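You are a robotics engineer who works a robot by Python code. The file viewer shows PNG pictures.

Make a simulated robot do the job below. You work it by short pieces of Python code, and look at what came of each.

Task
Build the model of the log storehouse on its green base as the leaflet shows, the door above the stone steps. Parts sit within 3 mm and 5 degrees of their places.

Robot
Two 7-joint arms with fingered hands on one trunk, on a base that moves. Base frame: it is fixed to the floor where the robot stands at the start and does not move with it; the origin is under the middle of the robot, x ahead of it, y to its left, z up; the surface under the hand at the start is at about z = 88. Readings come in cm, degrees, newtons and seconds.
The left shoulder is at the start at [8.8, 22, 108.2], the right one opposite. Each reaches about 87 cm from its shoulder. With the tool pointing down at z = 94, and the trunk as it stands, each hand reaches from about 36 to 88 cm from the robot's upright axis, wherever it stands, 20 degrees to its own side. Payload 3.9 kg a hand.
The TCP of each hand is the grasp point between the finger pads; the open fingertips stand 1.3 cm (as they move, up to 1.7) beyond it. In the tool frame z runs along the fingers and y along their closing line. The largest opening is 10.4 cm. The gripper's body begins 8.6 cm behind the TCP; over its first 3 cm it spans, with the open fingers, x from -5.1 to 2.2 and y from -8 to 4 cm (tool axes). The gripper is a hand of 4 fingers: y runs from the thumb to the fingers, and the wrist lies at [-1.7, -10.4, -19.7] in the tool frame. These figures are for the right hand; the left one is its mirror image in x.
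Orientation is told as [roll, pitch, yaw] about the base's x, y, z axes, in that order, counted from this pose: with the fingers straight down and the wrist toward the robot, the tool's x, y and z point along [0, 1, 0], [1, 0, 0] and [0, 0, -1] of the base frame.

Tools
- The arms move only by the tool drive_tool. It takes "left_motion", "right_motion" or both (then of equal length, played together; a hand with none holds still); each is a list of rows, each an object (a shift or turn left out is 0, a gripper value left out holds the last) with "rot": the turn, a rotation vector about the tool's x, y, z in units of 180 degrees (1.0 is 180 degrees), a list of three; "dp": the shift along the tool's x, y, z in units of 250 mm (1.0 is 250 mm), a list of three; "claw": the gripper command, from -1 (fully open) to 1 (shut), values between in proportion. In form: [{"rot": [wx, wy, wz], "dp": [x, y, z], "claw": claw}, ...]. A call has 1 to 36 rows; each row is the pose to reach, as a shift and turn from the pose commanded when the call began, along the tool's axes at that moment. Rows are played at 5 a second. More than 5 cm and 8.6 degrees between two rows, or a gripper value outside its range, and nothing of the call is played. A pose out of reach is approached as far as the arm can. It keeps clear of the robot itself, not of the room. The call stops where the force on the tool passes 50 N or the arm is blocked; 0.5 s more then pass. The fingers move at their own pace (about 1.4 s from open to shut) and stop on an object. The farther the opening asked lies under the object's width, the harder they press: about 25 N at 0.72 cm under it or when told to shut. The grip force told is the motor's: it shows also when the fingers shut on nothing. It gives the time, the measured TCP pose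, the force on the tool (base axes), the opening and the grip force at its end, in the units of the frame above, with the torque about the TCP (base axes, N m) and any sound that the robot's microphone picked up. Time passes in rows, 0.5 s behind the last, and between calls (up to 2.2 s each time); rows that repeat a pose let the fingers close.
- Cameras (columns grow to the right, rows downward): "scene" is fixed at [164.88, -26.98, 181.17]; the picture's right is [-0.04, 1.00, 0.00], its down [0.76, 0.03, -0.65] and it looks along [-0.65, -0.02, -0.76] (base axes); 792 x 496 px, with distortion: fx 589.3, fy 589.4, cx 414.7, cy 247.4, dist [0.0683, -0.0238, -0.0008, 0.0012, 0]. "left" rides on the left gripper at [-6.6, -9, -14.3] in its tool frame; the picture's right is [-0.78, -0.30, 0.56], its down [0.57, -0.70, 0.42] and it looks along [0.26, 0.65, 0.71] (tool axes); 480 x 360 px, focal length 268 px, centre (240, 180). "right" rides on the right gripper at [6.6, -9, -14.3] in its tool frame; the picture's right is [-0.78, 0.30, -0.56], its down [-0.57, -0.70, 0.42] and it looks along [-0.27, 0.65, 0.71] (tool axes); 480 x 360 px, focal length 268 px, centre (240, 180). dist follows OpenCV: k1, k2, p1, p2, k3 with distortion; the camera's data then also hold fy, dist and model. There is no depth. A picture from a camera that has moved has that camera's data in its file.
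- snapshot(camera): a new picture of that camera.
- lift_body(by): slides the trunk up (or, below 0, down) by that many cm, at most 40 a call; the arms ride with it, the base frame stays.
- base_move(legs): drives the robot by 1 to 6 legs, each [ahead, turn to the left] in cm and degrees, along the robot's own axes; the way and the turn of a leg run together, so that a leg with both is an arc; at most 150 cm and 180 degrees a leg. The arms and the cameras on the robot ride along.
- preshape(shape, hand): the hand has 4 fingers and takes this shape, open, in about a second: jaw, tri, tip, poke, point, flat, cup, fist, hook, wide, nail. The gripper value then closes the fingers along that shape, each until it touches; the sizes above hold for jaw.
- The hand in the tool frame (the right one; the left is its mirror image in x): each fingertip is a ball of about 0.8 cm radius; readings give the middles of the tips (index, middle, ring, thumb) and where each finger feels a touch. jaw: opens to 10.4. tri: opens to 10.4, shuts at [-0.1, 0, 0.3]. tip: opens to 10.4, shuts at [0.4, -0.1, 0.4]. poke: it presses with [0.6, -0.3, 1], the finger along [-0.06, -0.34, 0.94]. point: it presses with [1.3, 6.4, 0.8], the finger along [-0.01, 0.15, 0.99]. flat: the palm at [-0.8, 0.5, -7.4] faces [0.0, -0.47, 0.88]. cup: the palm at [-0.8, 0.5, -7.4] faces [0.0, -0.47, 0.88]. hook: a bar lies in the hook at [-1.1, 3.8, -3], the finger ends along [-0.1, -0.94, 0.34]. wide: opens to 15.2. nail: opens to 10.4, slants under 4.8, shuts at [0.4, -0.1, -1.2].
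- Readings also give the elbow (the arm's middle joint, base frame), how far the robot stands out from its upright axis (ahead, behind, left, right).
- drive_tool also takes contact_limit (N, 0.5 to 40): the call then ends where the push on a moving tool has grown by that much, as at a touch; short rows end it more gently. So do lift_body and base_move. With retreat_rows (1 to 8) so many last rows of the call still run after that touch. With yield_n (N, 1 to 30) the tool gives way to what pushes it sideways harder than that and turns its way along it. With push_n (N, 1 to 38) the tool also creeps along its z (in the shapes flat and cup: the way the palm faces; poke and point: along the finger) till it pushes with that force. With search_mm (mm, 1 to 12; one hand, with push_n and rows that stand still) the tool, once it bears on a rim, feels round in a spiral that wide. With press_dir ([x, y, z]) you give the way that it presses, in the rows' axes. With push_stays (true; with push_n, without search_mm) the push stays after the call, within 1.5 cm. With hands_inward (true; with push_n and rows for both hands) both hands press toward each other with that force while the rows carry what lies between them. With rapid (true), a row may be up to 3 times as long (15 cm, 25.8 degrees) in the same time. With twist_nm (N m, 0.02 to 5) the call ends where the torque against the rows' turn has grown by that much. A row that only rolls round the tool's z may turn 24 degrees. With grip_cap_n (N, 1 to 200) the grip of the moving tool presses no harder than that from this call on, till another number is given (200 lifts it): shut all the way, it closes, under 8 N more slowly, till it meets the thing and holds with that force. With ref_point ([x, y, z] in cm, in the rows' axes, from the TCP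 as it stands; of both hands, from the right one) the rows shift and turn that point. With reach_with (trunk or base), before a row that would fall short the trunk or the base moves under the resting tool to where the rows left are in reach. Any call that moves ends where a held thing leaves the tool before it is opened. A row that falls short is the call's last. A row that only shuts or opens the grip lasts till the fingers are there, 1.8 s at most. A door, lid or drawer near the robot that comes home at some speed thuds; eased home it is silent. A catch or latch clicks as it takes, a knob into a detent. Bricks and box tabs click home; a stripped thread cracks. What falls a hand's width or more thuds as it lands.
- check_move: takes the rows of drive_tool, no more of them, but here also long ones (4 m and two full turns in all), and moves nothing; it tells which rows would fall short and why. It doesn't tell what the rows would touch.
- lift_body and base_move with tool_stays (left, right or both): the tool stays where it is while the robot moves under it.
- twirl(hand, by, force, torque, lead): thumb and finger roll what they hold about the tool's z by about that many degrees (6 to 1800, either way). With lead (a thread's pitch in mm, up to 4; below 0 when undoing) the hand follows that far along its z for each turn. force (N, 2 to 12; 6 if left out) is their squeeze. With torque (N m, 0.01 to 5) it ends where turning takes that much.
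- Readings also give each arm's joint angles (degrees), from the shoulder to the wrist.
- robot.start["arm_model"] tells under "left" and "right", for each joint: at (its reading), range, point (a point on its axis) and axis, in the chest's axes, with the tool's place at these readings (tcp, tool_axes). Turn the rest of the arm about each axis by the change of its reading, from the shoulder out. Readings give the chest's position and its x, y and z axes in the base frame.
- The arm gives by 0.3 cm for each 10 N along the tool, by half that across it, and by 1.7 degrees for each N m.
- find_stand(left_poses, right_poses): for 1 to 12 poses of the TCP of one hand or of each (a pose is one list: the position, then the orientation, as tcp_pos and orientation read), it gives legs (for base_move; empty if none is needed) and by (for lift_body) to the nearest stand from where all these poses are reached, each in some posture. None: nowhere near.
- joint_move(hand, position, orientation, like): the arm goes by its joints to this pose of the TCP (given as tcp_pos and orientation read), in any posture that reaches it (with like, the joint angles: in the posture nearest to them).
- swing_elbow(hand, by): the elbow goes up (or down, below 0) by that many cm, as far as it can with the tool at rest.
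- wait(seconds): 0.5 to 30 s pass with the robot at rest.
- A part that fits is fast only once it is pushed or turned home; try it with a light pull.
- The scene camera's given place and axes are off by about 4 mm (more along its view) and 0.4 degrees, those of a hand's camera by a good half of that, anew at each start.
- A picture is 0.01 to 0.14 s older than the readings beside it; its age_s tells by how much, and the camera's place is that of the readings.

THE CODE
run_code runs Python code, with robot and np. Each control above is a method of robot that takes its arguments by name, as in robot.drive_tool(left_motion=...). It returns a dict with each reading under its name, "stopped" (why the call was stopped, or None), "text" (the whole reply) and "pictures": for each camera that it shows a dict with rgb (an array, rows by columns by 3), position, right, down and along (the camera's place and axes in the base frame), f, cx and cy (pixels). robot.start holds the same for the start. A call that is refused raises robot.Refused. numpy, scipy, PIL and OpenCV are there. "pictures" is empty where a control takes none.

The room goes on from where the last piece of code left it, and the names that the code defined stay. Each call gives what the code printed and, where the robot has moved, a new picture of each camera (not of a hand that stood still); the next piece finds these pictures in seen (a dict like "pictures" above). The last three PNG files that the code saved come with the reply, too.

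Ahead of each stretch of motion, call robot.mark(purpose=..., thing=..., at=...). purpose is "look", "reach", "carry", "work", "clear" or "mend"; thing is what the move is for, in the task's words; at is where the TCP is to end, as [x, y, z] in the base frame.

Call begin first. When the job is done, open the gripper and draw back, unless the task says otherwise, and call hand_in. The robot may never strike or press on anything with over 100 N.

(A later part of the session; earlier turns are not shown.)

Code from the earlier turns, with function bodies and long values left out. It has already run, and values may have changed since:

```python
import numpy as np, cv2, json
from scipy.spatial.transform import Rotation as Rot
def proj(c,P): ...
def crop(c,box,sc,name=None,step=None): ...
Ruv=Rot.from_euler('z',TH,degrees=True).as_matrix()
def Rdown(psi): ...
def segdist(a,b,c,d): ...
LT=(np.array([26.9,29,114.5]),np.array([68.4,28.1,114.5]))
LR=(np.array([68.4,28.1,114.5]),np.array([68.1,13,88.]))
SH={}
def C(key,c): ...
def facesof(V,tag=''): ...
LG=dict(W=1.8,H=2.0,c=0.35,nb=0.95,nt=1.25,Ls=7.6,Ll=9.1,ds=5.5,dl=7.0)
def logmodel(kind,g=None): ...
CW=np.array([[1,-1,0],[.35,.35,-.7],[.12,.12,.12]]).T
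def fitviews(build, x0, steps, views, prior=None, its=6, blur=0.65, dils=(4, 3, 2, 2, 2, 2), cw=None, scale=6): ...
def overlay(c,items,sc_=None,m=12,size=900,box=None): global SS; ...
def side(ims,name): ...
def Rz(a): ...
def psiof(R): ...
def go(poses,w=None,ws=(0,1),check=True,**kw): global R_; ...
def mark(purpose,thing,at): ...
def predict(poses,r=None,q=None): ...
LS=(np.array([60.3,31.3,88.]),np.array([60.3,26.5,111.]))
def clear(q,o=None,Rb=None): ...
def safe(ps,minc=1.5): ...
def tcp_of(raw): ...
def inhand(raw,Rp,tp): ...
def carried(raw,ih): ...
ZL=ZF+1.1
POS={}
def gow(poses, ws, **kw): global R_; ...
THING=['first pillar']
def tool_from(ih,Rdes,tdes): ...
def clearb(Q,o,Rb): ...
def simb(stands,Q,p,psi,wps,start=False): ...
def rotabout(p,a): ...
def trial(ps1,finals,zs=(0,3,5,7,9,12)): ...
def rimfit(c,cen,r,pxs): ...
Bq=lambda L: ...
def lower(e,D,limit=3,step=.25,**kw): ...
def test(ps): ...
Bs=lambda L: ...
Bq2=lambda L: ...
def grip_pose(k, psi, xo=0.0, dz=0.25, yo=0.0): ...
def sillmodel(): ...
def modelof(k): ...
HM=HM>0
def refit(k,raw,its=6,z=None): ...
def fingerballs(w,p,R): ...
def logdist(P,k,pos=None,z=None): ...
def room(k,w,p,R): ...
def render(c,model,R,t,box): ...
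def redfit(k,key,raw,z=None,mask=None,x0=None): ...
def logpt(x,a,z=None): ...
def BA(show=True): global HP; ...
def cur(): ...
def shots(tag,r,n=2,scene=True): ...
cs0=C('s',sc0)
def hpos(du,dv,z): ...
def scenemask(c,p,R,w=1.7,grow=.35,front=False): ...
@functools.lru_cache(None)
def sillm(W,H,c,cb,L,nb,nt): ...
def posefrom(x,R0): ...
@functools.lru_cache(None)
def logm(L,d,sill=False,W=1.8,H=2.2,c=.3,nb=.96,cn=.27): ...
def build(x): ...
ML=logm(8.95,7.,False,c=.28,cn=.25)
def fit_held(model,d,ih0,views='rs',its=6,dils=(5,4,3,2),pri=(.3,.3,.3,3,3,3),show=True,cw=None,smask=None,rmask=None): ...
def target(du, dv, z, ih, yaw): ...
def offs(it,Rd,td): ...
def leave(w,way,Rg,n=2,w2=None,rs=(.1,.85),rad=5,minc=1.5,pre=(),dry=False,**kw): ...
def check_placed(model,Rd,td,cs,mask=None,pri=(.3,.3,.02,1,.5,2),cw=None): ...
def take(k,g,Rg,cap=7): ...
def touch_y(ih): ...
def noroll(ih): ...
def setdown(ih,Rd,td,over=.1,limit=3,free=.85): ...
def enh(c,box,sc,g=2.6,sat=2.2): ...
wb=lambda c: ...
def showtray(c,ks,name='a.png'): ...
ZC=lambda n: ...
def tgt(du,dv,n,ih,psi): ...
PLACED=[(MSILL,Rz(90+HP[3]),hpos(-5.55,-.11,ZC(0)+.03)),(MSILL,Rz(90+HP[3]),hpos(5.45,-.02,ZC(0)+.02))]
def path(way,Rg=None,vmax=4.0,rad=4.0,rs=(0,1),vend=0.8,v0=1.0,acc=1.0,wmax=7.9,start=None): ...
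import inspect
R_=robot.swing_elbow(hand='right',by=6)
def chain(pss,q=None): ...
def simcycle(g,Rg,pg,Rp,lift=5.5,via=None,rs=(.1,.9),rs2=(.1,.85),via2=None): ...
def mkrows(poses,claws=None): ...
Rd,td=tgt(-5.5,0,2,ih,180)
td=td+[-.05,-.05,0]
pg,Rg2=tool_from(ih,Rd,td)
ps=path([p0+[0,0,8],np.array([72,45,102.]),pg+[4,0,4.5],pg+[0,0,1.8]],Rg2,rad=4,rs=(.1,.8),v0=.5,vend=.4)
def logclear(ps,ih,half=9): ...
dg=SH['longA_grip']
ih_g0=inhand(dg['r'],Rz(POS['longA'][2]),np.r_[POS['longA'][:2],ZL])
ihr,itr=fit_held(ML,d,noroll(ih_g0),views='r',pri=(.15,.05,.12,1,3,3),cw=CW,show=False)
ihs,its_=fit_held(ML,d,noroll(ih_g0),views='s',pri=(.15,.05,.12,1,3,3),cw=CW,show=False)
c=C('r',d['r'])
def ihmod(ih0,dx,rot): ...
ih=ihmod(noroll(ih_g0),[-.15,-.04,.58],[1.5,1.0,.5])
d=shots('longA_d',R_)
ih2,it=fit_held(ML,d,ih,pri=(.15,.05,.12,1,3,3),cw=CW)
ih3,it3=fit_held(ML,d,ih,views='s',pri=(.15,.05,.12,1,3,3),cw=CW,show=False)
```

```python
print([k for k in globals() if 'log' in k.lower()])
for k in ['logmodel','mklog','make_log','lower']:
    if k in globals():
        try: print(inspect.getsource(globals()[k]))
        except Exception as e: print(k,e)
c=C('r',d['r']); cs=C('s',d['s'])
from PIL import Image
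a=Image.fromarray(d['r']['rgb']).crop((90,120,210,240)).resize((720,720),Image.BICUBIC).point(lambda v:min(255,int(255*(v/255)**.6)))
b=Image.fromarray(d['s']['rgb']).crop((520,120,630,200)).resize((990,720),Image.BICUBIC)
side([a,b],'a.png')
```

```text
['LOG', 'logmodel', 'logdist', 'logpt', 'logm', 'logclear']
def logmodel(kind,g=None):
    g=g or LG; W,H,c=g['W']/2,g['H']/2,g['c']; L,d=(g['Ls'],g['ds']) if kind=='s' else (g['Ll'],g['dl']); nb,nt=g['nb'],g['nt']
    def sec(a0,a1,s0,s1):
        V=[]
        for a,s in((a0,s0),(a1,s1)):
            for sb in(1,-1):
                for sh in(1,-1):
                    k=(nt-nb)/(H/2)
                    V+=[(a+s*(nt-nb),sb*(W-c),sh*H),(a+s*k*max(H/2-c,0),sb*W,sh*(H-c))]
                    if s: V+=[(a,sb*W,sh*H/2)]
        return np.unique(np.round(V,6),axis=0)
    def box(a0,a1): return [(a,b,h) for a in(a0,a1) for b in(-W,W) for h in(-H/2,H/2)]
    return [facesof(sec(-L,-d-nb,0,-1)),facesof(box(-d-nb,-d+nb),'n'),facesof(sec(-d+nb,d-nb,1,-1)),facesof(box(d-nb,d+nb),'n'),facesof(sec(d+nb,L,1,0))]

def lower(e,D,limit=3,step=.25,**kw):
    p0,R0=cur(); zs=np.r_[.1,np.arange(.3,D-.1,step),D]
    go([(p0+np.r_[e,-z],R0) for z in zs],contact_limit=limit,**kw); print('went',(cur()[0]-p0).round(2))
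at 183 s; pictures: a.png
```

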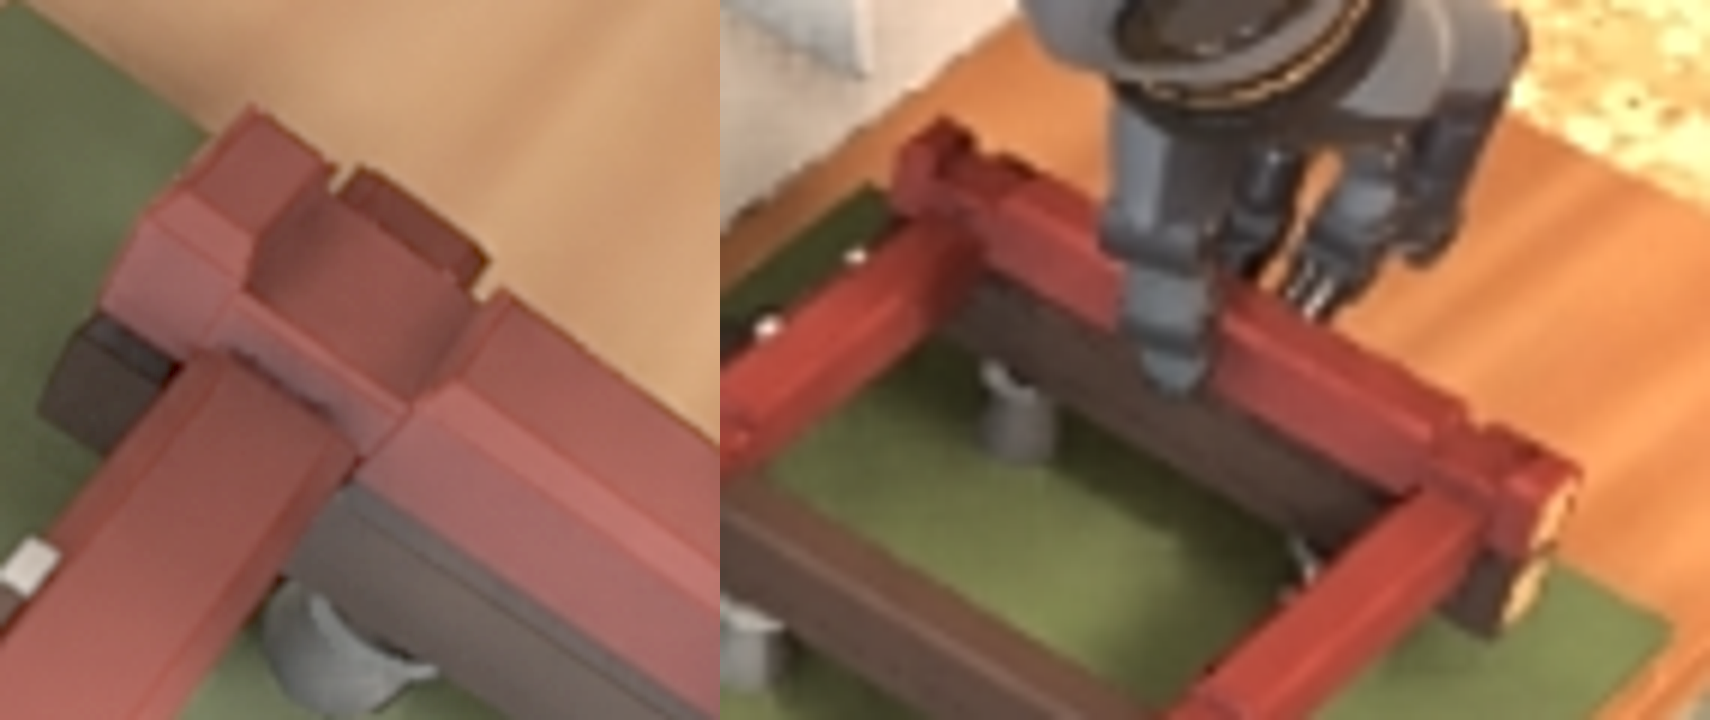

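```python
print(LG)
p0,R0=cur()
go([(p0+np.array(a),R0) for a in [(-.08,-.03,-.03),(-.14,-.05,-.17),(-.15,-.05,-.32),(-.15,-.05,-.48)]],contact_limit=3); print('went',(cur()[0]-p0).round(2))
d=shots('longA_d2',R_); ih2,it=fit_held(ML,d,ih,pri=(.15,.05,.12,1,3,3),cw=CW); offs(it,Rd,td)
ih3,it3=fit_held(ML,d,ih,views='s',pri=(.15,.05,.12,1,3,3),cw=CW,show=False); offs(it3,Rd,td)
```

```text
{'W': 1.78, 'H': 2.2, 'c': 0.33, 'nb': 0.9, 'nt': 1.2, 'Ls': 7.47, 'Ll': 8.93, 'ds': 5.5, 'dl': 7.0}
t 183.9 stop stopped in row 4 (right hand): the force on the tool changed by as much as was asked; the commanded pose now lies on the row's line, as far along as the tool got | uv [46.04 48.61 97.05] ori [-1.4, -1.5, 137.9] psi 180.5 F [0.0, -0.5, 1.1] w 1.64 gf 6.9 
   q [37.4, 57.7, -41.1, 70.7, 90.9, -47.4, -38.5] elbow [ 82.  27. 125.] base [38.38, -64.92, 97.4] chest [38.45, -65.11, 136.03]
   tips [[0.78, 1.48, 0.39], [-1.17, 1.53, 0.35], [-2.97, -0.39, -6.55], [0.0, -1.65, 0.19]] {'right_touch': [[0.82, 1.0, 0.26], [-1.04, 0.87, 0.27], None, [-0.05, -0.95, 0.31]]} torque [-0.01, 0.0, -0.01]
went [-0.09 -0.04 -0.03]
fit change (tool axes) [ 0.01 -0.05 -0.17  0.95  0.08  0.85] rms 2.3 in tool [-0.14 -0.09  0.41]
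part - place: shift [0.1  0.   0.39] turn about u,v,z [ 0.  -0.9 -1. ]
fit change (tool axes) [-0.07  0.01 -0.11 -0.68  1.71 -0.5 ] rms 2.4 in tool [-0.22 -0.03  0.47]
part - place: shift [0.04 0.08 0.33] turn about u,v,z [-1.6  0.7  0.5]
at 184 s; pictures: scene, a.png
```

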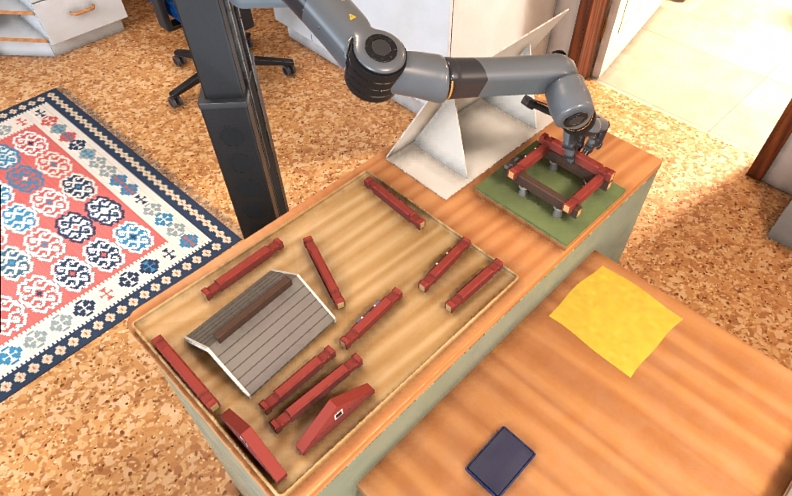

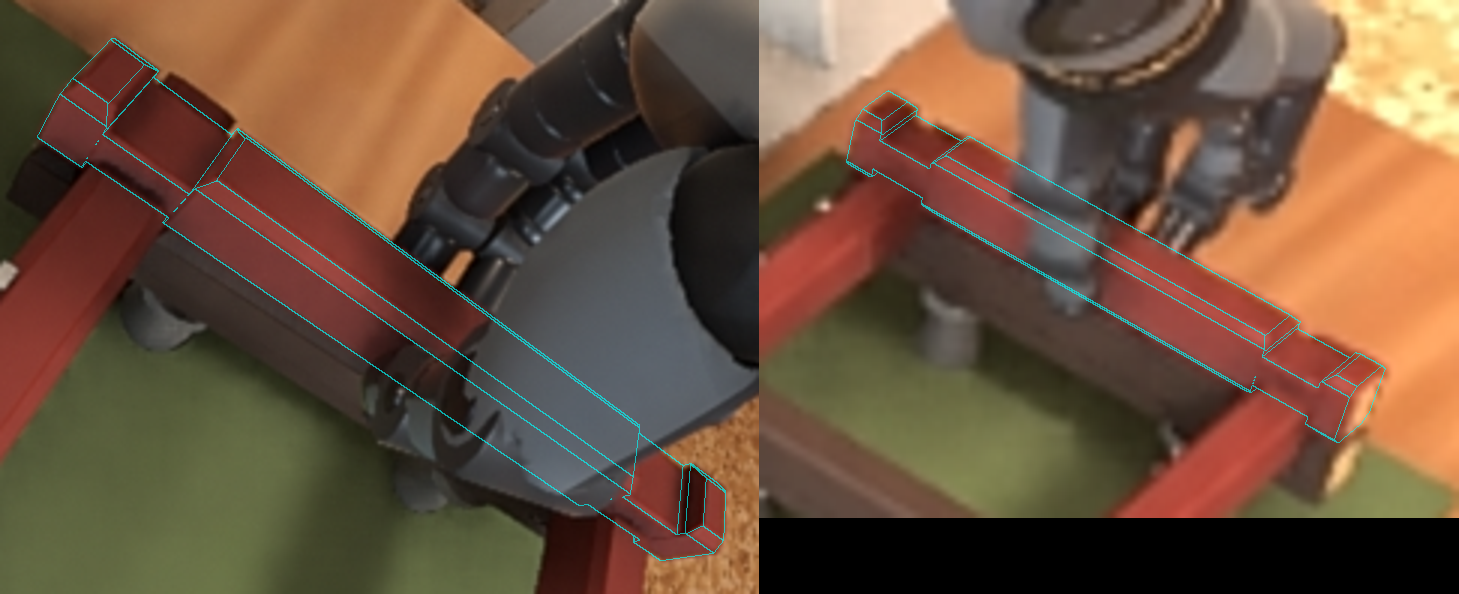

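```python
def logmodel2(kind,hn,g=None):
    g=g or LG; W,H,c=g['W']/2,g['H']/2,g['c']; L,d=(g['Ls'],g['ds']) if kind=='s' else (g['Ll'],g['dl']); nb,nt=g['nb'],g['nt']; h=hn/2
    def sec(a0,a1,s0,s1):
        V=[]
        for a,s in((a0,s0),(a1,s1)):
            for sb in(1,-1):
                for sh in(1,-1):
                    k=(nt-nb)/(H-h)
                    V+=[(a+s*(nt-nb),sb*(W-c),sh*H),(a+s*k*max(H-h-c,0),sb*W,sh*(H-c))]
                    if s: V+=[(a,sb*W,sh*h)]
        return np.unique(np.round(V,6),axis=0)
    def box(a0,a1): return [(a,b,z) for a in(a0,a1) for b in(-W,W) for z in(-h,h)]
    return [facesof(sec(-L,-d-nb,0,-1)),facesof(box(-d-nb,-d+nb),'n'),facesof(sec(-d+nb,d-nb,1,-1)),facesof(box(d-nb,d+nb),'n'),facesof(sec(d+nb,L,1,0))]
cA=C('r',SH['longA_hover']['r']); cB=C('r',SH['longA_grip']['r']); csA=C('s',SH['longA_hover']['s'])
def b(x):
    m=logmodel2('l',x[4],dict(LG,H=x[5])); return [(m,Rz(x[2]),np.r_[x[:2],x[3]])]*3
x,sd,rms=fitviews(b,np.r_[POS['longC'],ZL,1.1,2.2],[.05,.05,.4,.04,.05,.05],[(cA,HM),(cB,HM),(csA,None)],its=7,dils=(5,4,3,2),cw=CW); print(x.round(2),sd.round(2),rms,POS['longC'])
it_=b(x)[0]; side([overlay(cB,[it_],size=1100),overlay(csA,[it_],size=500)],'a.png')
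# held log
for tag in['longA_h','longA_d2']:
    dd=SH[tag]; c=C('r',dd['r']); Rn,tn=carried(dd['r'],ih2); pT,RT=tcp_of(dd['r'])
    def b2(x): return [(logmodel2('l',x[6],dict(LG,H=x[7])),Rot.from_rotvec(RT@np.radians(x[3:6])).as_matrix()@Rn,tn+RT@x[:3])]
    x2,sd,rms=fitviews(b2,np.r_[np.zeros(6),1.1,2.2],[.04,.04,.04,.4,.3,.3,.04,.04],[(c,HM)],prior=(np.r_[np.zeros(6),1.1,2.2],[.2,.05,.2,3,3,3,.3,.3]),its=6,dils=(3,2),cw=CW); print(tag,x2.round(2),sd.round(2),rms)
```

```text
[100.87  29.64  70.91  89.68   0.87   2.31] [0.   0.   0.01 0.   0.   0.  ] 1.950166865528068 [100.96002413  29.81479212  71.21010452]
longA_h [ 0.02  0.01  0.11  0.91 -1.31  0.2   0.98  2.35] [0.   0.   0.01 0.15 0.05 0.04 0.01 0.01] 2.146949954666519
longA_d2 [ 0.01  0.01  0.03 -0.94  0.04  0.14  0.7   2.36] [0.   0.01 0.01 0.2  0.07 0.05 0.02 0.01] 2.258126565511508
at 184 s; pictures: a.png
```

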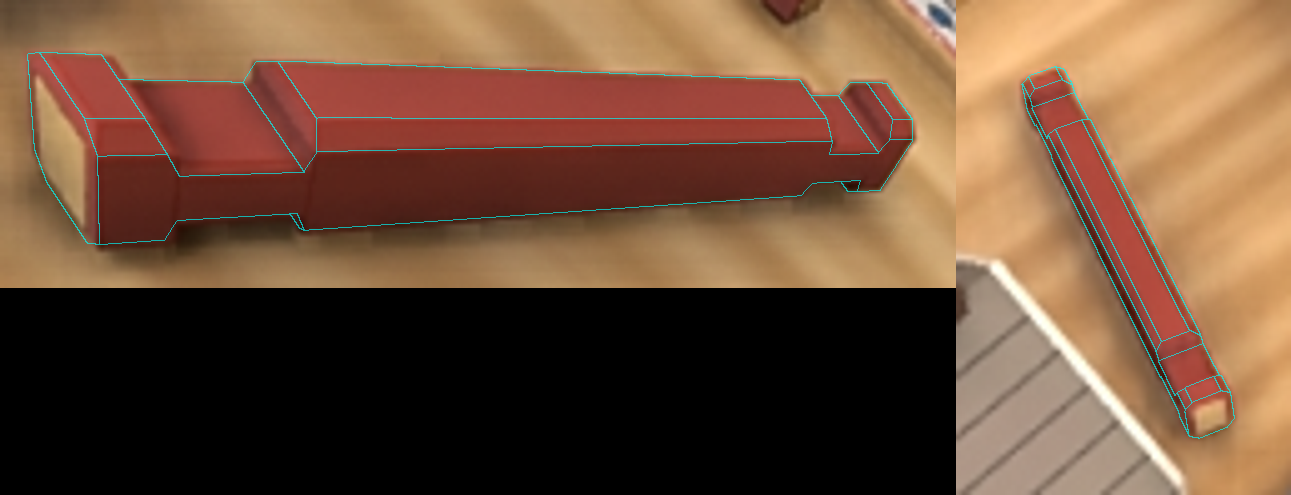

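```python
def rectify(c,o,e1,e2,a,b,ppc=100,gam=.6):
    A=np.arange(a[0],a[1],1/ppc); B=np.arange(b[1],b[0],-1/ppc); AA,BB=np.meshgrid(A,B)
    P=np.asarray(o)+AA[...,None]*np.asarray(e1)+BB[...,None]*np.asarray(e2); Pw=P.reshape(-1,3)@Ruv.T
    D=Pw-c['position']; X=np.c_[D@c['right'],D@c['down'],D@c['along']]
    K=np.array([[c['f'],0,c['cx']],[0,c.get('fy',c['f']),c['cy']],[0,0,1]]); ds=np.array(c['dist'],float) if c.get('dist') is not None else np.zeros(5)
    q=cv2.projectPoints(X,np.zeros(3),np.zeros(3),K,ds)[0].reshape(*AA.shape,2).astype(np.float32)
    q0=np.array(proj(c,Pw[0])); q+=(q0-q[0,0]).astype(np.float32)
    im=cv2.remap(np.asarray(c['rgb']).astype(np.uint8),q[...,0]-OFFP,q[...,1]-OFFP,cv2.INTER_CUBIC); im=(255*(im/255.)**gam).astype(np.uint8)
    for z in np.arange(np.ceil(b[0]*2)/2,b[1],.5):
        y=int((b[1]-z)*ppc); im[min(y,im.shape[0]-1),:(14 if abs(z-round(z))<.01 else 7)]=(0,255,255); cv2.putText(im,'%.1f'%z,(16,y+4),0,.35,(255,255,255),1) if abs(z-round(z))<.01 else None
    for z in np.arange(np.ceil(a[0]),a[1],1):
        x_=int((z-a[0])*ppc); im[-8:,min(x_,im.shape[1]-1)]=(0,255,255); cv2.putText(im,'%.0f'%z,(x_-4,im.shape[0]-11),0,.35,(255,255,255),1)
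    return Image.fromarray(im)
OFFP=0.5
R_C=Rz(x[2]); o=np.r_[x[:2],ZL]+R_C[:,1]*.89
im1=rectify(cB,o,-R_C[:,0],[0,0,1],(-9.5,-3),(-1.8,1.8),ppc=110)
c=C('r',d['r']); im2=rectify(c,[td[0]+.1+.89,48.8,0],[0,1,0],[0,0,1],(-9.8,-3),(92.5,98.5),ppc=110)
side([im1,im2],'a.png')
```

```text
at 184 s; pictures: a.png
```

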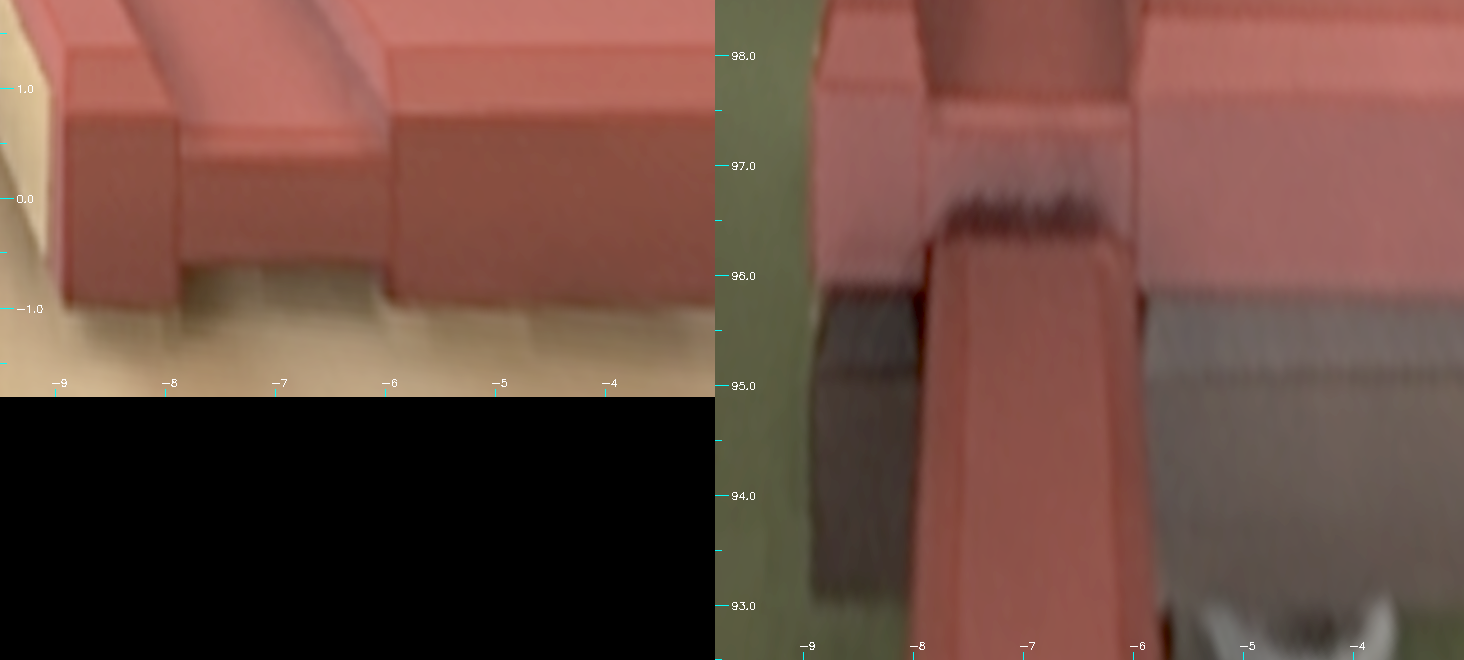

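```python
LG.update(H=2.36,c=.32); MS=logmodel('s'); ML=logmodel('l')
ZC=lambda n:94.15+1.2*n
PLACED=[(m,R,np.r_[t[:2],ZC(0)]) for m,R,t in PLACED[:2]]+[(MS,R,np.r_[t[:2],ZC(1)]) for m,R,t in PLACED[2:]]+[(ML,Rd,np.r_[td[:2]+[.03,0],ZC(2)])]
POS['longC']=np.array([100.88,29.66,70.95])
for k,psi in [('longB',177),('longC',161)]:
    g,Rg=grip_pose(k,psi,0,yo=-.05); print(k,psi,room(k,2.8,g,Rg))
    for via in([np.array([76,48,102.]),g+[0,4,8]],[np.array([80,50,101.]),np.array([g[0]+4,38,97.])]):
        simcycle(g,Rg,hpos(5.5,0,ZC(2)+.65),Rdown(180),via=via,rs=(.1,.8),via2=[np.array([78,46,101.])])
        leave(2.8,[5]+via+[g+[0,0,4]],Rg,rs=(.1,.8),rad=5,dry=True)
```

```text
longB 177 {}
  seg 17 err 5.6 clear 7.3 elbow z 145 [  73.  121. -129.  126.  161.  -11. -100.] dq 36 |j6| 11
  seg 3 err 24.7 clear 4.8 elbow z 144 [ 103.  118. -144.  119.  161.  -10. -109.] dq 15 |j6| 10
  seg 15 err 2.5 clear 9.1 elbow z 141 [  79.   80. -113.   77.  157.  -32.  -71.] dq 19 |j6| 9
  seg 2 err 0.0 clear 11.8 elbow z 140 [  76.   78. -111.   74.  159.  -31.  -73.] dq 2 |j6| 31
pred [  73.  121. -129.  126.  161.  -11. -100.] err 5.6 clear 6.7 rows 19 dq 36.0 min|j6| 11.0 | every row is in reach
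  seg 19 err 1.3 clear 7.3 elbow z 133 [-63.  65.  18. 130.  87. -32. -44.] dq 23 |j6| 31
  seg 3 err 0.0 clear 9.6 elbow z 131 [-57.  65.   9. 125.  84. -29. -46.] dq 4 |j6| 29
  seg 15 err 0.4 clear 9.1 elbow z 125 [ 18.  66. -21.  83.  92. -55. -42.] dq 10 |j6| 29
  seg 2 err 0.0 clear 10.0 elbow z 124 [ 18.  65. -22.  81.  92. -54. -44.] dq 1 |j6| 54
pred [-63.  65.  18. 130.  87. -32. -44.] err 1.3 clear 6.7 rows 21 dq 23.0 min|j6| 31.0 | every row is in reach
longC 161 {}
  seg 20 err 9.7 clear 7.3 elbow z 143 [  90.  144. -144.   97.  161.  -40. -111.] dq 42 |j6| 32
  seg 3 err 17.6 clear 30.0 elbow z 141 [  98.  144. -144.   94.  159.  -39. -112.] dq 3 |j6| 39
  seg 18 err 15.2 clear 11.6 elbow z 141 [  81.   79. -116.   76.  161.  -32.  -73.] dq 6 |j6| 32
  seg 2 err 0.0 clear 11.8 elbow z 140 [  77.   77. -113.   74.  161.  -31.  -75.] dq 2 |j6| 31
pred [  90.  144. -144.   97.  161.  -40. -111.] err 9.6 clear 6.7 rows 22 dq 42.0 min|j6| 32.0 | every row is in reach
  seg 22 err 1.1 clear 7.3 elbow z 127 [-63.  37.  42. 107. 103. -60. -74.] dq 20 |j6| 39
  seg 3 err 0.0 clear 32.3 elbow z 125 [-59.  37.  37. 101. 101. -59. -78.] dq 2 |j6| 59
  seg 18 err 0.1 clear 9.8 elbow z 123 [ 15.  60. -13.  83.  86. -60. -42.] dq 8 |j6| 59
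  seg 2 err 0.0 clear 9.1 elbow z 122 [ 15.  59. -14.  81.  85. -59. -44.] dq 1 |j6| 59
pred [-63.  37.  42. 107. 103. -60. -74.] err 1.1 clear 6.7 rows 24 dq 20.0 min|j6| 39.0 | every row is in reach
at 184 s; pictures: scene
```

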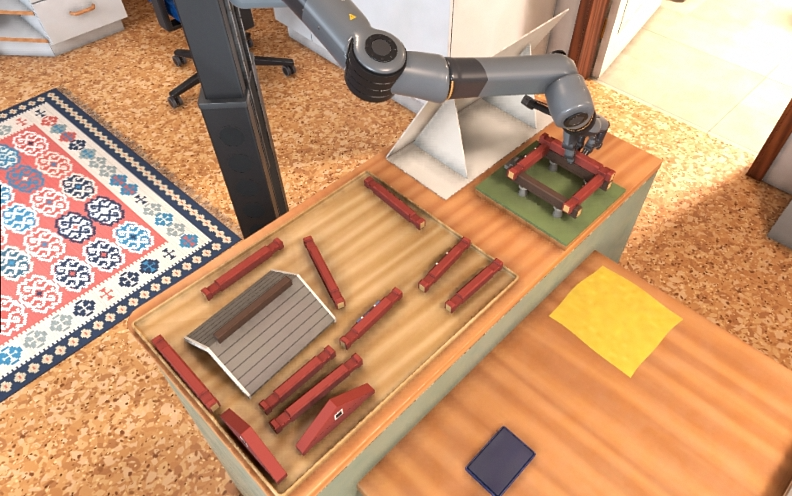

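```python
g,Rg=grip_pose('longB',177,0,yo=-.05)
for via in ([np.array([80,50,100.]),np.array([83,38,96.5])],[np.array([82,50,99.]),np.array([84,37,95.5])]):
    leave(2.8,[4.5]+via+[g+[0,0,4]],Rg,rs=(.1,.8),rad=6,dry=True)
mark('reach',THING[0],g)
leave(2.8,[4.5,np.array([80,50,100.]),np.array([83,38,96.5]),g+[0,0,4]],Rg,rs=(.1,.8),rad=6,minc=1.5) if False else None
p0,R0=cur(); ps=[(p0,R0)]*2+path([p0+[0,0,4.5],np.array([80,50,100.]),np.array([83,38,96.5]),g+[0,0,4]],Rg,v0=.5,rs=(.1,.8),rad=6)
for a,(p,R) in zip(predict(ps),ps): print(p.round(0),a[0].round(0),'%.1f %.1f'%(a[1],clear(a[0])),a[2][3].round(0))
```

```text
pred [-63.  65.  18. 130.  87. -32. -44.] err 1.5 clear 6.7 rows 21 dq 20.0 min|j6| 31.0 | every row is in reach
pred [-63.  65.  18. 130.  87. -32. -44.] err 1.9 clear 6.7 rows 21 dq 24.0 min|j6| 31.0 | every row is in reach
[46. 49. 97.] [ 37.  58. -41.  71.  91. -47. -39.] 0.0 6.7 [ 82.  27. 125.]
[46. 49. 97.] [ 37.  58. -41.  71.  91. -47. -39.] 0.0 6.7 [ 82.  27. 125.]
[46. 49. 98.] [ 37.  59. -41.  72.  91. -48. -38.] 0.0 7.3 [ 83.  27. 126.]
[ 46.  49. 100.] [ 37.  61. -40.  75.  91. -49. -36.] 0.0 8.4 [ 83.  27. 126.]
[ 49.  49. 101.] [ 34.  65. -38.  79.  93. -49. -36.] 0.0 10.2 [ 86.  27. 127.]
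[ 52.  49. 101.] [ 29.  70. -35.  83.  97. -49. -38.] 0.0 11.3 [ 89.  27. 128.]
[ 56.  49. 101.] [ 24.  75. -32.  86. 101. -48. -41.] 0.0 11.5 [ 91.  26. 129.]
[ 60.  49. 101.] [ 18.  79. -29.  87. 106. -47. -45.] 0.0 11.7 [ 93.  26. 131.]
[ 63.  49. 101.] [ 12.  83. -25.  88. 112. -46. -50.] 0.0 12.4 [ 95.  25. 132.]
[ 67.  49. 101.] [  5.  86. -22.  87. 118. -46. -56.] 0.0 14.0 [ 97.  24. 133.]
[ 71.  50. 100.] [ -2.  89. -17.  86. 124. -47. -62.] 0.0 16.1 [ 98.  23. 134.]
[ 75.  50. 100.] [ -8.  91. -13.  84. 130. -48. -68.] 0.0 18.7 [ 99.  23. 135.]
[ 78.  49. 100.] [-18.  93.  -8.  83. 137. -47. -75.] 0.0 20.8 [100.  22. 137.]
[81. 46. 99.] [-33.  97.  -0.  87. 147. -43. -81.] 0.0 20.6 [101.  21. 139.]
[82. 43. 98.] [-53. 101.  12.  92. 156. -37. -88.] 0.0 19.1 [101.  20. 142.]
[82. 39. 97.] [-63.  93.  24. 101. 143. -34. -81.] 0.8 17.2 [104.  17. 141.]
[82. 35. 96.] [-63.  83.  26. 111. 125. -33. -69.] 1.5 15.0 [107.  14. 138.]
[80. 32. 95.] [-63.  76.  25. 119. 110. -32. -59.] 1.5 12.6 [109.  11. 136.]
[79. 29. 95.] [-63.  71.  22. 125.  99. -31. -51.] 1.0 10.9 [109.   9. 135.]
[79. 27. 95.] [-63.  67.  20. 128.  91. -32. -47.] 0.7 9.8 [110.   8. 134.]
[78. 26. 94.] [-63.  65.  18. 130.  87. -32. -44.] 0.4 9.2 [110.   7. 133.]
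at 184 s; pictures: scene
```

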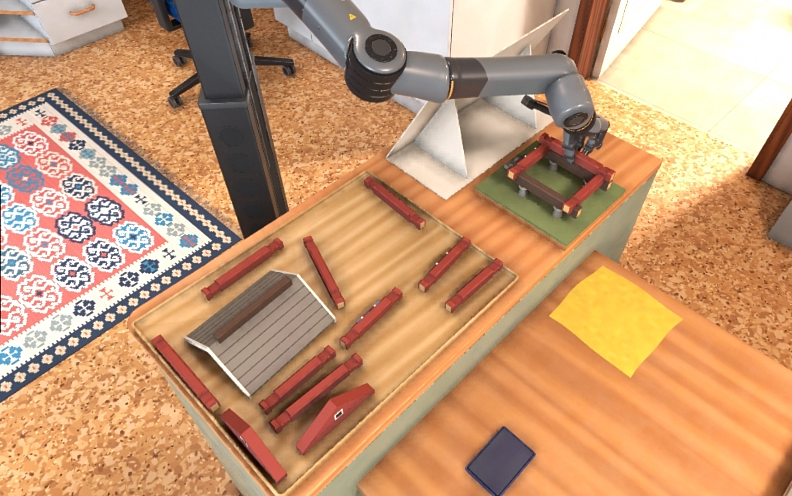

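```python
ps=[(p0,R0)]*2+path([p0+[0,0,4.5],np.array([81,50,100.]),np.array([84,38,97.5]),g+[0,0,5]],Rg,v0=.5,rs=(.1,.8),rad=6); test(ps)
gow(ps,[2.8]*len(ps))
d=shots('longB_hover',R_); c=C('r',d['r']); cs=C('s',d['s'])
it=check_placed(*PLACED[-1],cs,cw=CW)
side([overlay(c,[(modelof(k),Rz(POS[k][2]),np.r_[POS[k][:2],ZL]) for k in ['longB']],size=800),overlay(cs,PLACED[-1:],size=700)],'a.png')
```

```text
pred [-63.  62.  21. 132.  86. -36. -44.] err 1.0 clear 6.7 rows 21 dq 25.0 min|j6| 36.0 | every row is in reach
t 189.4 stop None | uv [78.13 26.12 95.31] ori [0.0, 0.0, 134.5] psi 177.1 F [-0.1, 0.0, 0.3] w 2.68 gf 0.1 
   q [-59.5, 54.7, 20.9, 131.9, 82.1, -43.0, -45.3] elbow [110.   3. 129.] base [38.38, -64.92, 97.4] chest [38.44, -65.11, 135.98]
   tips [[0.93, 2.07, 0.42], [-1.06, 2.17, 0.42], [-3.01, -0.66, -5.47], [0.01, -2.3, 0.28]] {}
placed: shift [0.02 0.03 0.03] turn [-0.1  0.4 -0.4] rms 2.1
at 189 s; pictures: scene, right, a.png
```

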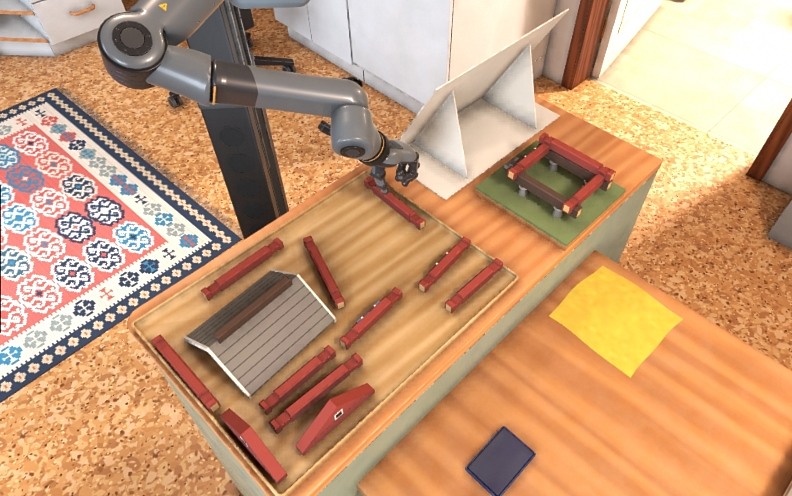

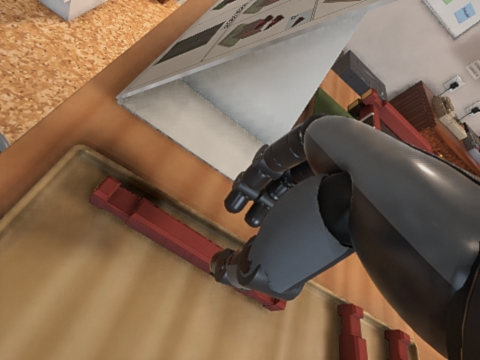

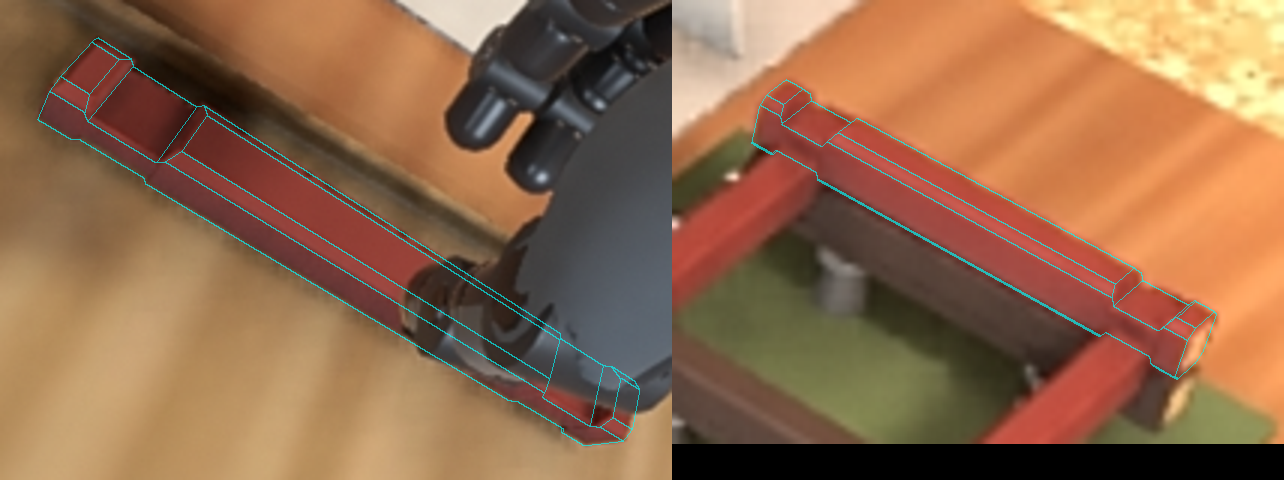

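```python
def refine(k,c,extra=()):
    V=[(c,HM),(cs0,None)]+list(extra)
    b=lambda x:[(modelof(k),Rz(x[2]),np.r_[x[:2],ZL])]*len(V)
    x,sd,rms=fitviews(b,POS[k],[.05,.05,.4],V,prior=(POS[k],[.3,.3,2]),its=5,dils=(4,3,2),cw=CW); print(k,'moved by',(x-POS[k]).round(2),'rms %.1f'%rms); POS[k]=x
refine('longB',c)
g,Rg=grip_pose('longB',177,0,yo=-.05,dz=.3)
ih=take('longB',g,Rg); print(ih[1].round(2))
Rd,td=tgt(5.5,0,2,ih,180); td=td+[-.05,-.05,0]; pg,Rg2=tool_from(ih,Rd,td); print(td,pg,psiof(Rg2))
p0,R0=cur()
ps=path([p0+[0,0,7],np.array([76,46,102.]),pg+[4,0,4.5],pg+[0,0,1.8]],Rg2,rad=6,rs=(.1,.8),v0=.5,vend=.4); test(ps)
chain([ps,path([pg],Rg2,vmax=1,start=ps[-1])]); print(logclear(ps,ih))
```

```text
longB moved by [-0.03  0.    0.11] rms 2.2
t 191.8 stop None | uv [78.16 25.99 90.33] ori [0.0, -0.1, 134.5] psi 177.1 F [0.3, 0.0, 0.4] w 1.21 gf 6.5 
   q [-53.7, 54.0, 11.6, 125.2, 79.3, -39.4, -48.3] elbow [110.   4. 127.] base [38.38, -64.92, 97.4] chest [38.46, -65.1, 135.98]
   tips [[0.8, 1.46, 0.37], [-1.11, 1.54, 0.4], [-2.94, -0.7, -5.83], [-0.01, -1.42, 0.31]] {'right_touch': [[0.77, 0.97, 0.37], [-1.03, 0.9, 0.5], None, [-0.01, -0.95, 0.32]]}
   at [78.2  25.98 90.33] aim [78.11 26.01 90.36]
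[-0.03 -0.01  0.63]
[57.01450775 48.81079697 96.55      ] [57.00730922 48.78311987 97.17925516] 180.42559806838966
pred [ 16.  64. -17.  83.  89. -58. -42.] err 0.0 clear 9.3 rows 15 dq 10.0 min|j6| 39.0 | every row is in reach
  seg 15 err 0.0 clear 9.3 elbow z 124 [ 16.  64. -17.  83.  89. -58. -42.] dq 10 |j6| 39
  seg 2 err 0.0 clear 9.6 elbow z 123 [ 17.  62. -18.  81.  89. -57. -44.] dq 1 |j6| 57
7.9
at 192 s; pictures: scene, right
```

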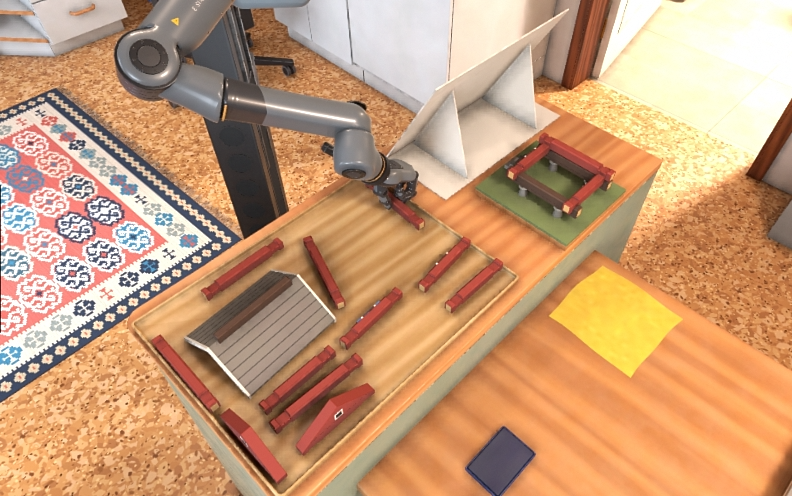

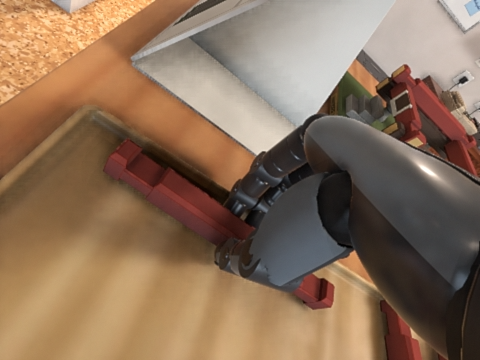

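```python
def estimate(k,model,d,ih0,Rd,td,cw=None,pri=(.15,.05,.12,2,3,3)):
    cw=CW if cw is None else cw; rv=lambda a:np.degrees(Rot.from_matrix(a[0]@ih0[0].T).as_rotvec())
    g_,_=fit_held(model,dict(SH[k+'_grip'],s=d['s']),ih0,views='r',pri=pri,cw=cw,show=False)
    r_,_=fit_held(model,d,ih0,views='r',pri=pri,cw=cw,show=False)
    s_,_=fit_held(model,d,ih0,views='s',pri=(.15,.05,.12,1,2,2),cw=cw,show=False)
    dr=rv(r_)-rv(g_); rot=np.r_[np.clip(dr[0]*.4,-2,2),(.6*dr+.4*rv(s_))[1:]]
    t=.6*r_[1]+.4*s_[1]; t[1]=(t[1]+touch_y(ih0))/2; t[2]=(t[2]+ih0[1][2])/2
    ih=ihmod(ih0,t,rot); it=(model,)+tuple(carried(d['r'],ih)); print('diff',dr.round(1),'scene',rv(s_).round(1),'-> rot',rot.round(1),'t',t.round(2)); offs(it,Rd,td)
    side([overlay(C('r',d['r']),[it],size=800),overlay(C('s',d['s']),[it],size=600)],'a.png'); return ih
mark('carry',THING[0],pg)
go(safe(ps))
d=shots('longB_h',R_); ih=estimate('longB',ML,d,ih,Rd,td)
```

```text
pred q [ 16.  64. -17.  83.  89. -58. -42.] err 0.0 clear 9.3 rows 15 max dq 10.0
t 195.4 stop None | uv [56.92 48.93 98.79] ori [0.0, 0.1, 137.4] psi 180.0 F [0.5, 0.0, -0.6] w 1.31 gf 7.1 
   q [15.2, 59.3, -12.5, 82.6, 84.4, -60.8, -42.1] elbow [ 90.  24. 122.] base [38.38, -64.92, 97.4] chest [38.62, -65.14, 136.1]
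   tips [[0.8, 1.46, 0.37], [-1.1, 1.38, 0.4], [-3.06, -0.51, -6.37], [-0.01, -1.42, 0.31]] {'right_touch': [[0.79, 0.89, 0.43], [-1.12, 0.91, 0.25], None, [0.04, -0.9, 0.32]]} torque [-0.01, -0.01, 0.0]
fit change (tool axes) [ 0.12  0.06  0.17 -0.52 -1.44  1.91] rms 2.2 in tool [0.1  0.05 0.8 ]
fit change (tool axes) [ 0.1  -0.09 -0.01  1.12  1.3   1.33] rms 2.1 in tool [ 0.07 -0.1   0.62]
fit change (tool axes) [ 0.08  0.05  0.07  0.64  2.15 -0.62] rms 2.6 in tool [0.06 0.04 0.69]
diff [ 1.6  2.7 -0.6] scene [ 0.6  2.2 -0.6] -> rot [ 0.7  2.5 -0.6] t [ 0.06 -0.01  0.64]
part - place: shift [-0.06  0.03  1.51] turn about u,v,z [-2.6 -0.8  0.2]
at 195 s; pictures: scene, right, a.png
```

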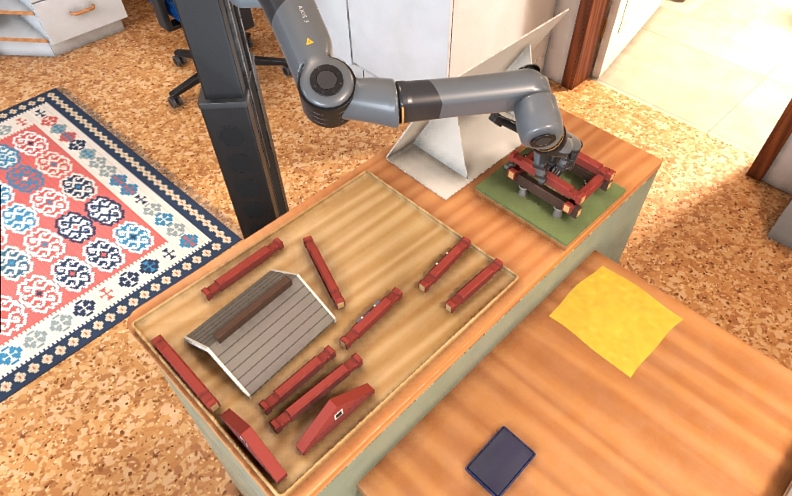

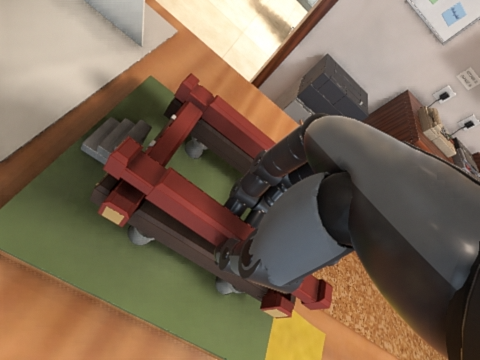

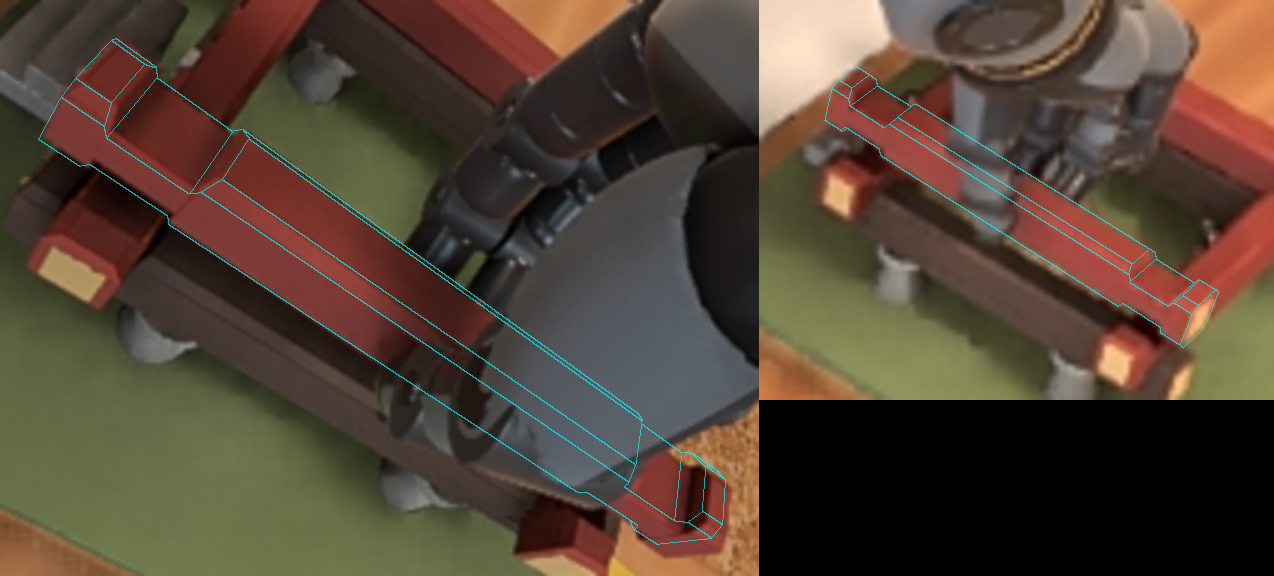

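```python
setdown(ih,Rd,td,free=1.2)
d=shots('longB_d',R_); ih2=estimate('longB',ML,d,inhand(SH['longB_grip']['r'],Rz(POS['longB'][2]),np.r_[POS['longB'][:2],ZL]),Rd,td)
```

```text
pred q [ 13.  58. -13.  84.  82. -57. -43.] err 0.0 clear 8.5 rows 9 max dq 1.0
t 197.5 stop None | uv [57.07 48.91 97.34] ori [-2.4, -0.9, 137.4] psi 180.0 F [-0.1, -0.1, 0.9] w 1.31 gf 6.8 
   q [13.1, 58.5, -12.5, 83.5, 82.8, -57.3, -43.4] elbow [ 91.  23. 122.] base [38.38, -64.92, 97.4] chest [38.6, -65.13, 136.11]
   tips [[0.8, 1.46, 0.37], [-1.17, 1.48, 0.41], [-3.06, -0.51, -6.37], [-0.01, -1.42, 0.31]] {'right_touch': [[0.8, 0.91, 0.37], [-1.15, 0.93, 0.41], None, [0.0, -0.93, 0.24]]} torque [0.02, 0.02, 0.02]
tool - aim [0.08 0.03 0.14] [-0.1  0.2  0.1]
fit change (tool axes) [ 0.12 -0.01  0.13 -1.23 -1.11  1.69] rms 2.2 in tool [0.1  0.03 0.76]
fit change (tool axes) [ 0.1  -0.14 -0.01  0.74  1.76  0.86] rms 2.3 in tool [ 0.07 -0.09  0.62]
fit change (tool axes) [-0.05 -0.04  0.08 -0.34  1.3   0.18] rms 2.5 in tool [-0.07  0.    0.71]
diff [ 2.   2.9 -0.8] scene [-0.3  1.3  0.2] -> rot [ 0.8  2.2 -0.4] t [ 0.01 -0.01  0.64]
part - place: shift [0.08 0.07 0.14] turn about u,v,z [ 0.1  0.1 -0. ]
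at 198 s; pictures: scene, right, a.png
```

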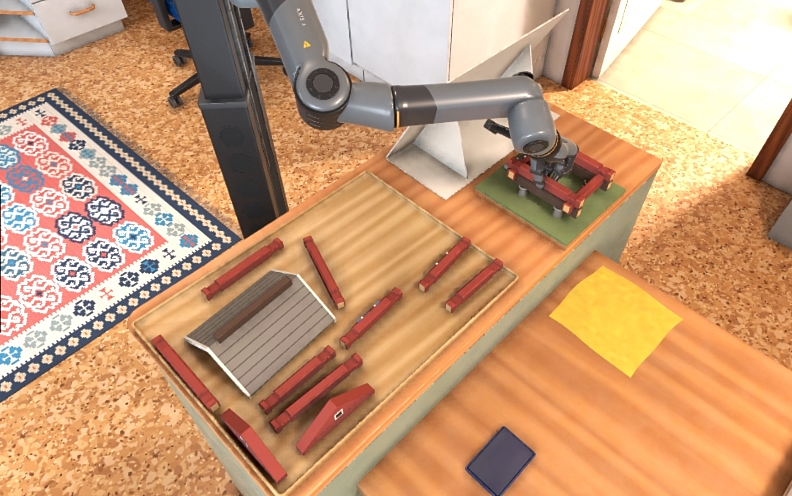

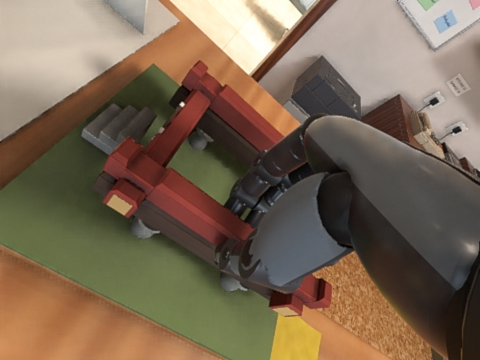

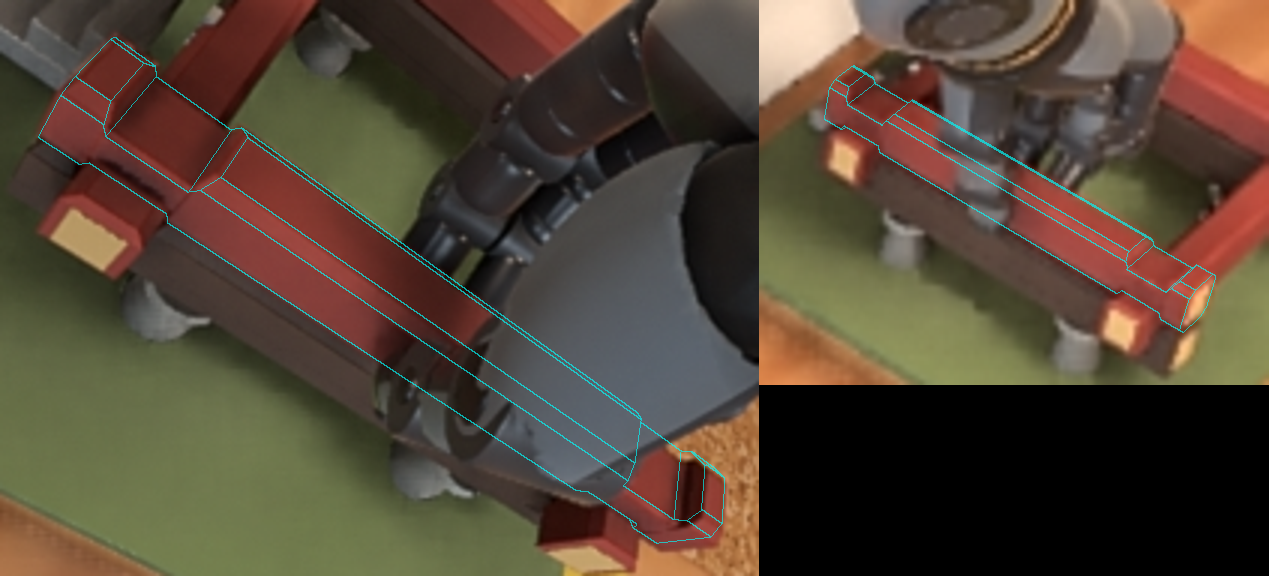

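```python
PLACED.append((ML,Rd,np.r_[td[:2]+[.03,.03],ZC(2)]))
def faceview(tag,k,ppc=50,side_=-1,rng=(-8,8)):
    c=C('r',SH[tag]['r']); R=Rz(POS[k][2]); return rectify(c,np.r_[POS[k][:2],ZL]+side_*R[:,1]*.95,R[:,0],[0,0,1],rng,(-2,2.5),ppc=ppc,gam=.7)
ims=[]
for tag,k in [('doorB_hover','doorM'),('doorB_grip','doorM'),('sillA_hover','doorM'),('sillB_hover','doorM'),('longB_hover','doorM'),('doorB_hover','doorT'),('sillB_hover','doorT'),('sillB_grip','doorT'),('shortB_hover','doorT'),('shortB_hover','doorM')]:
    ims.append(faceview(tag,k))
W=Image.new('RGB',(1600,225*5))
for i,im in enumerate(ims): W.paste(im,((i%2)*800,(i//2)*225))
W.save('a.png')
crop(cs0,(320,225,490,360),7).save('b.png')
print(inhand(SH['doorB_grip']['r'],Rz(POS['doorB'][2]),np.r_[POS['doorB'][:2],ZL])[1],SH['doorB_grip']['read']['right_touch'],SH['doorB_grip']['read']['right_fingertips'])
```

```text
[ 0.20272456 -0.16519016  0.64737555] [[0.79, 0.85, 0.41], [-1.15, 0.8, 0.36], None, [-0.02, -1.0, 0.27]] [[0.76, 1.36, 0.35], [-1.13, 1.37, 0.27], [-2.96, -0.75, -5.88], [-0.04, -1.63, 0.2]]
at 198 s; pictures: a.png, b.png
```

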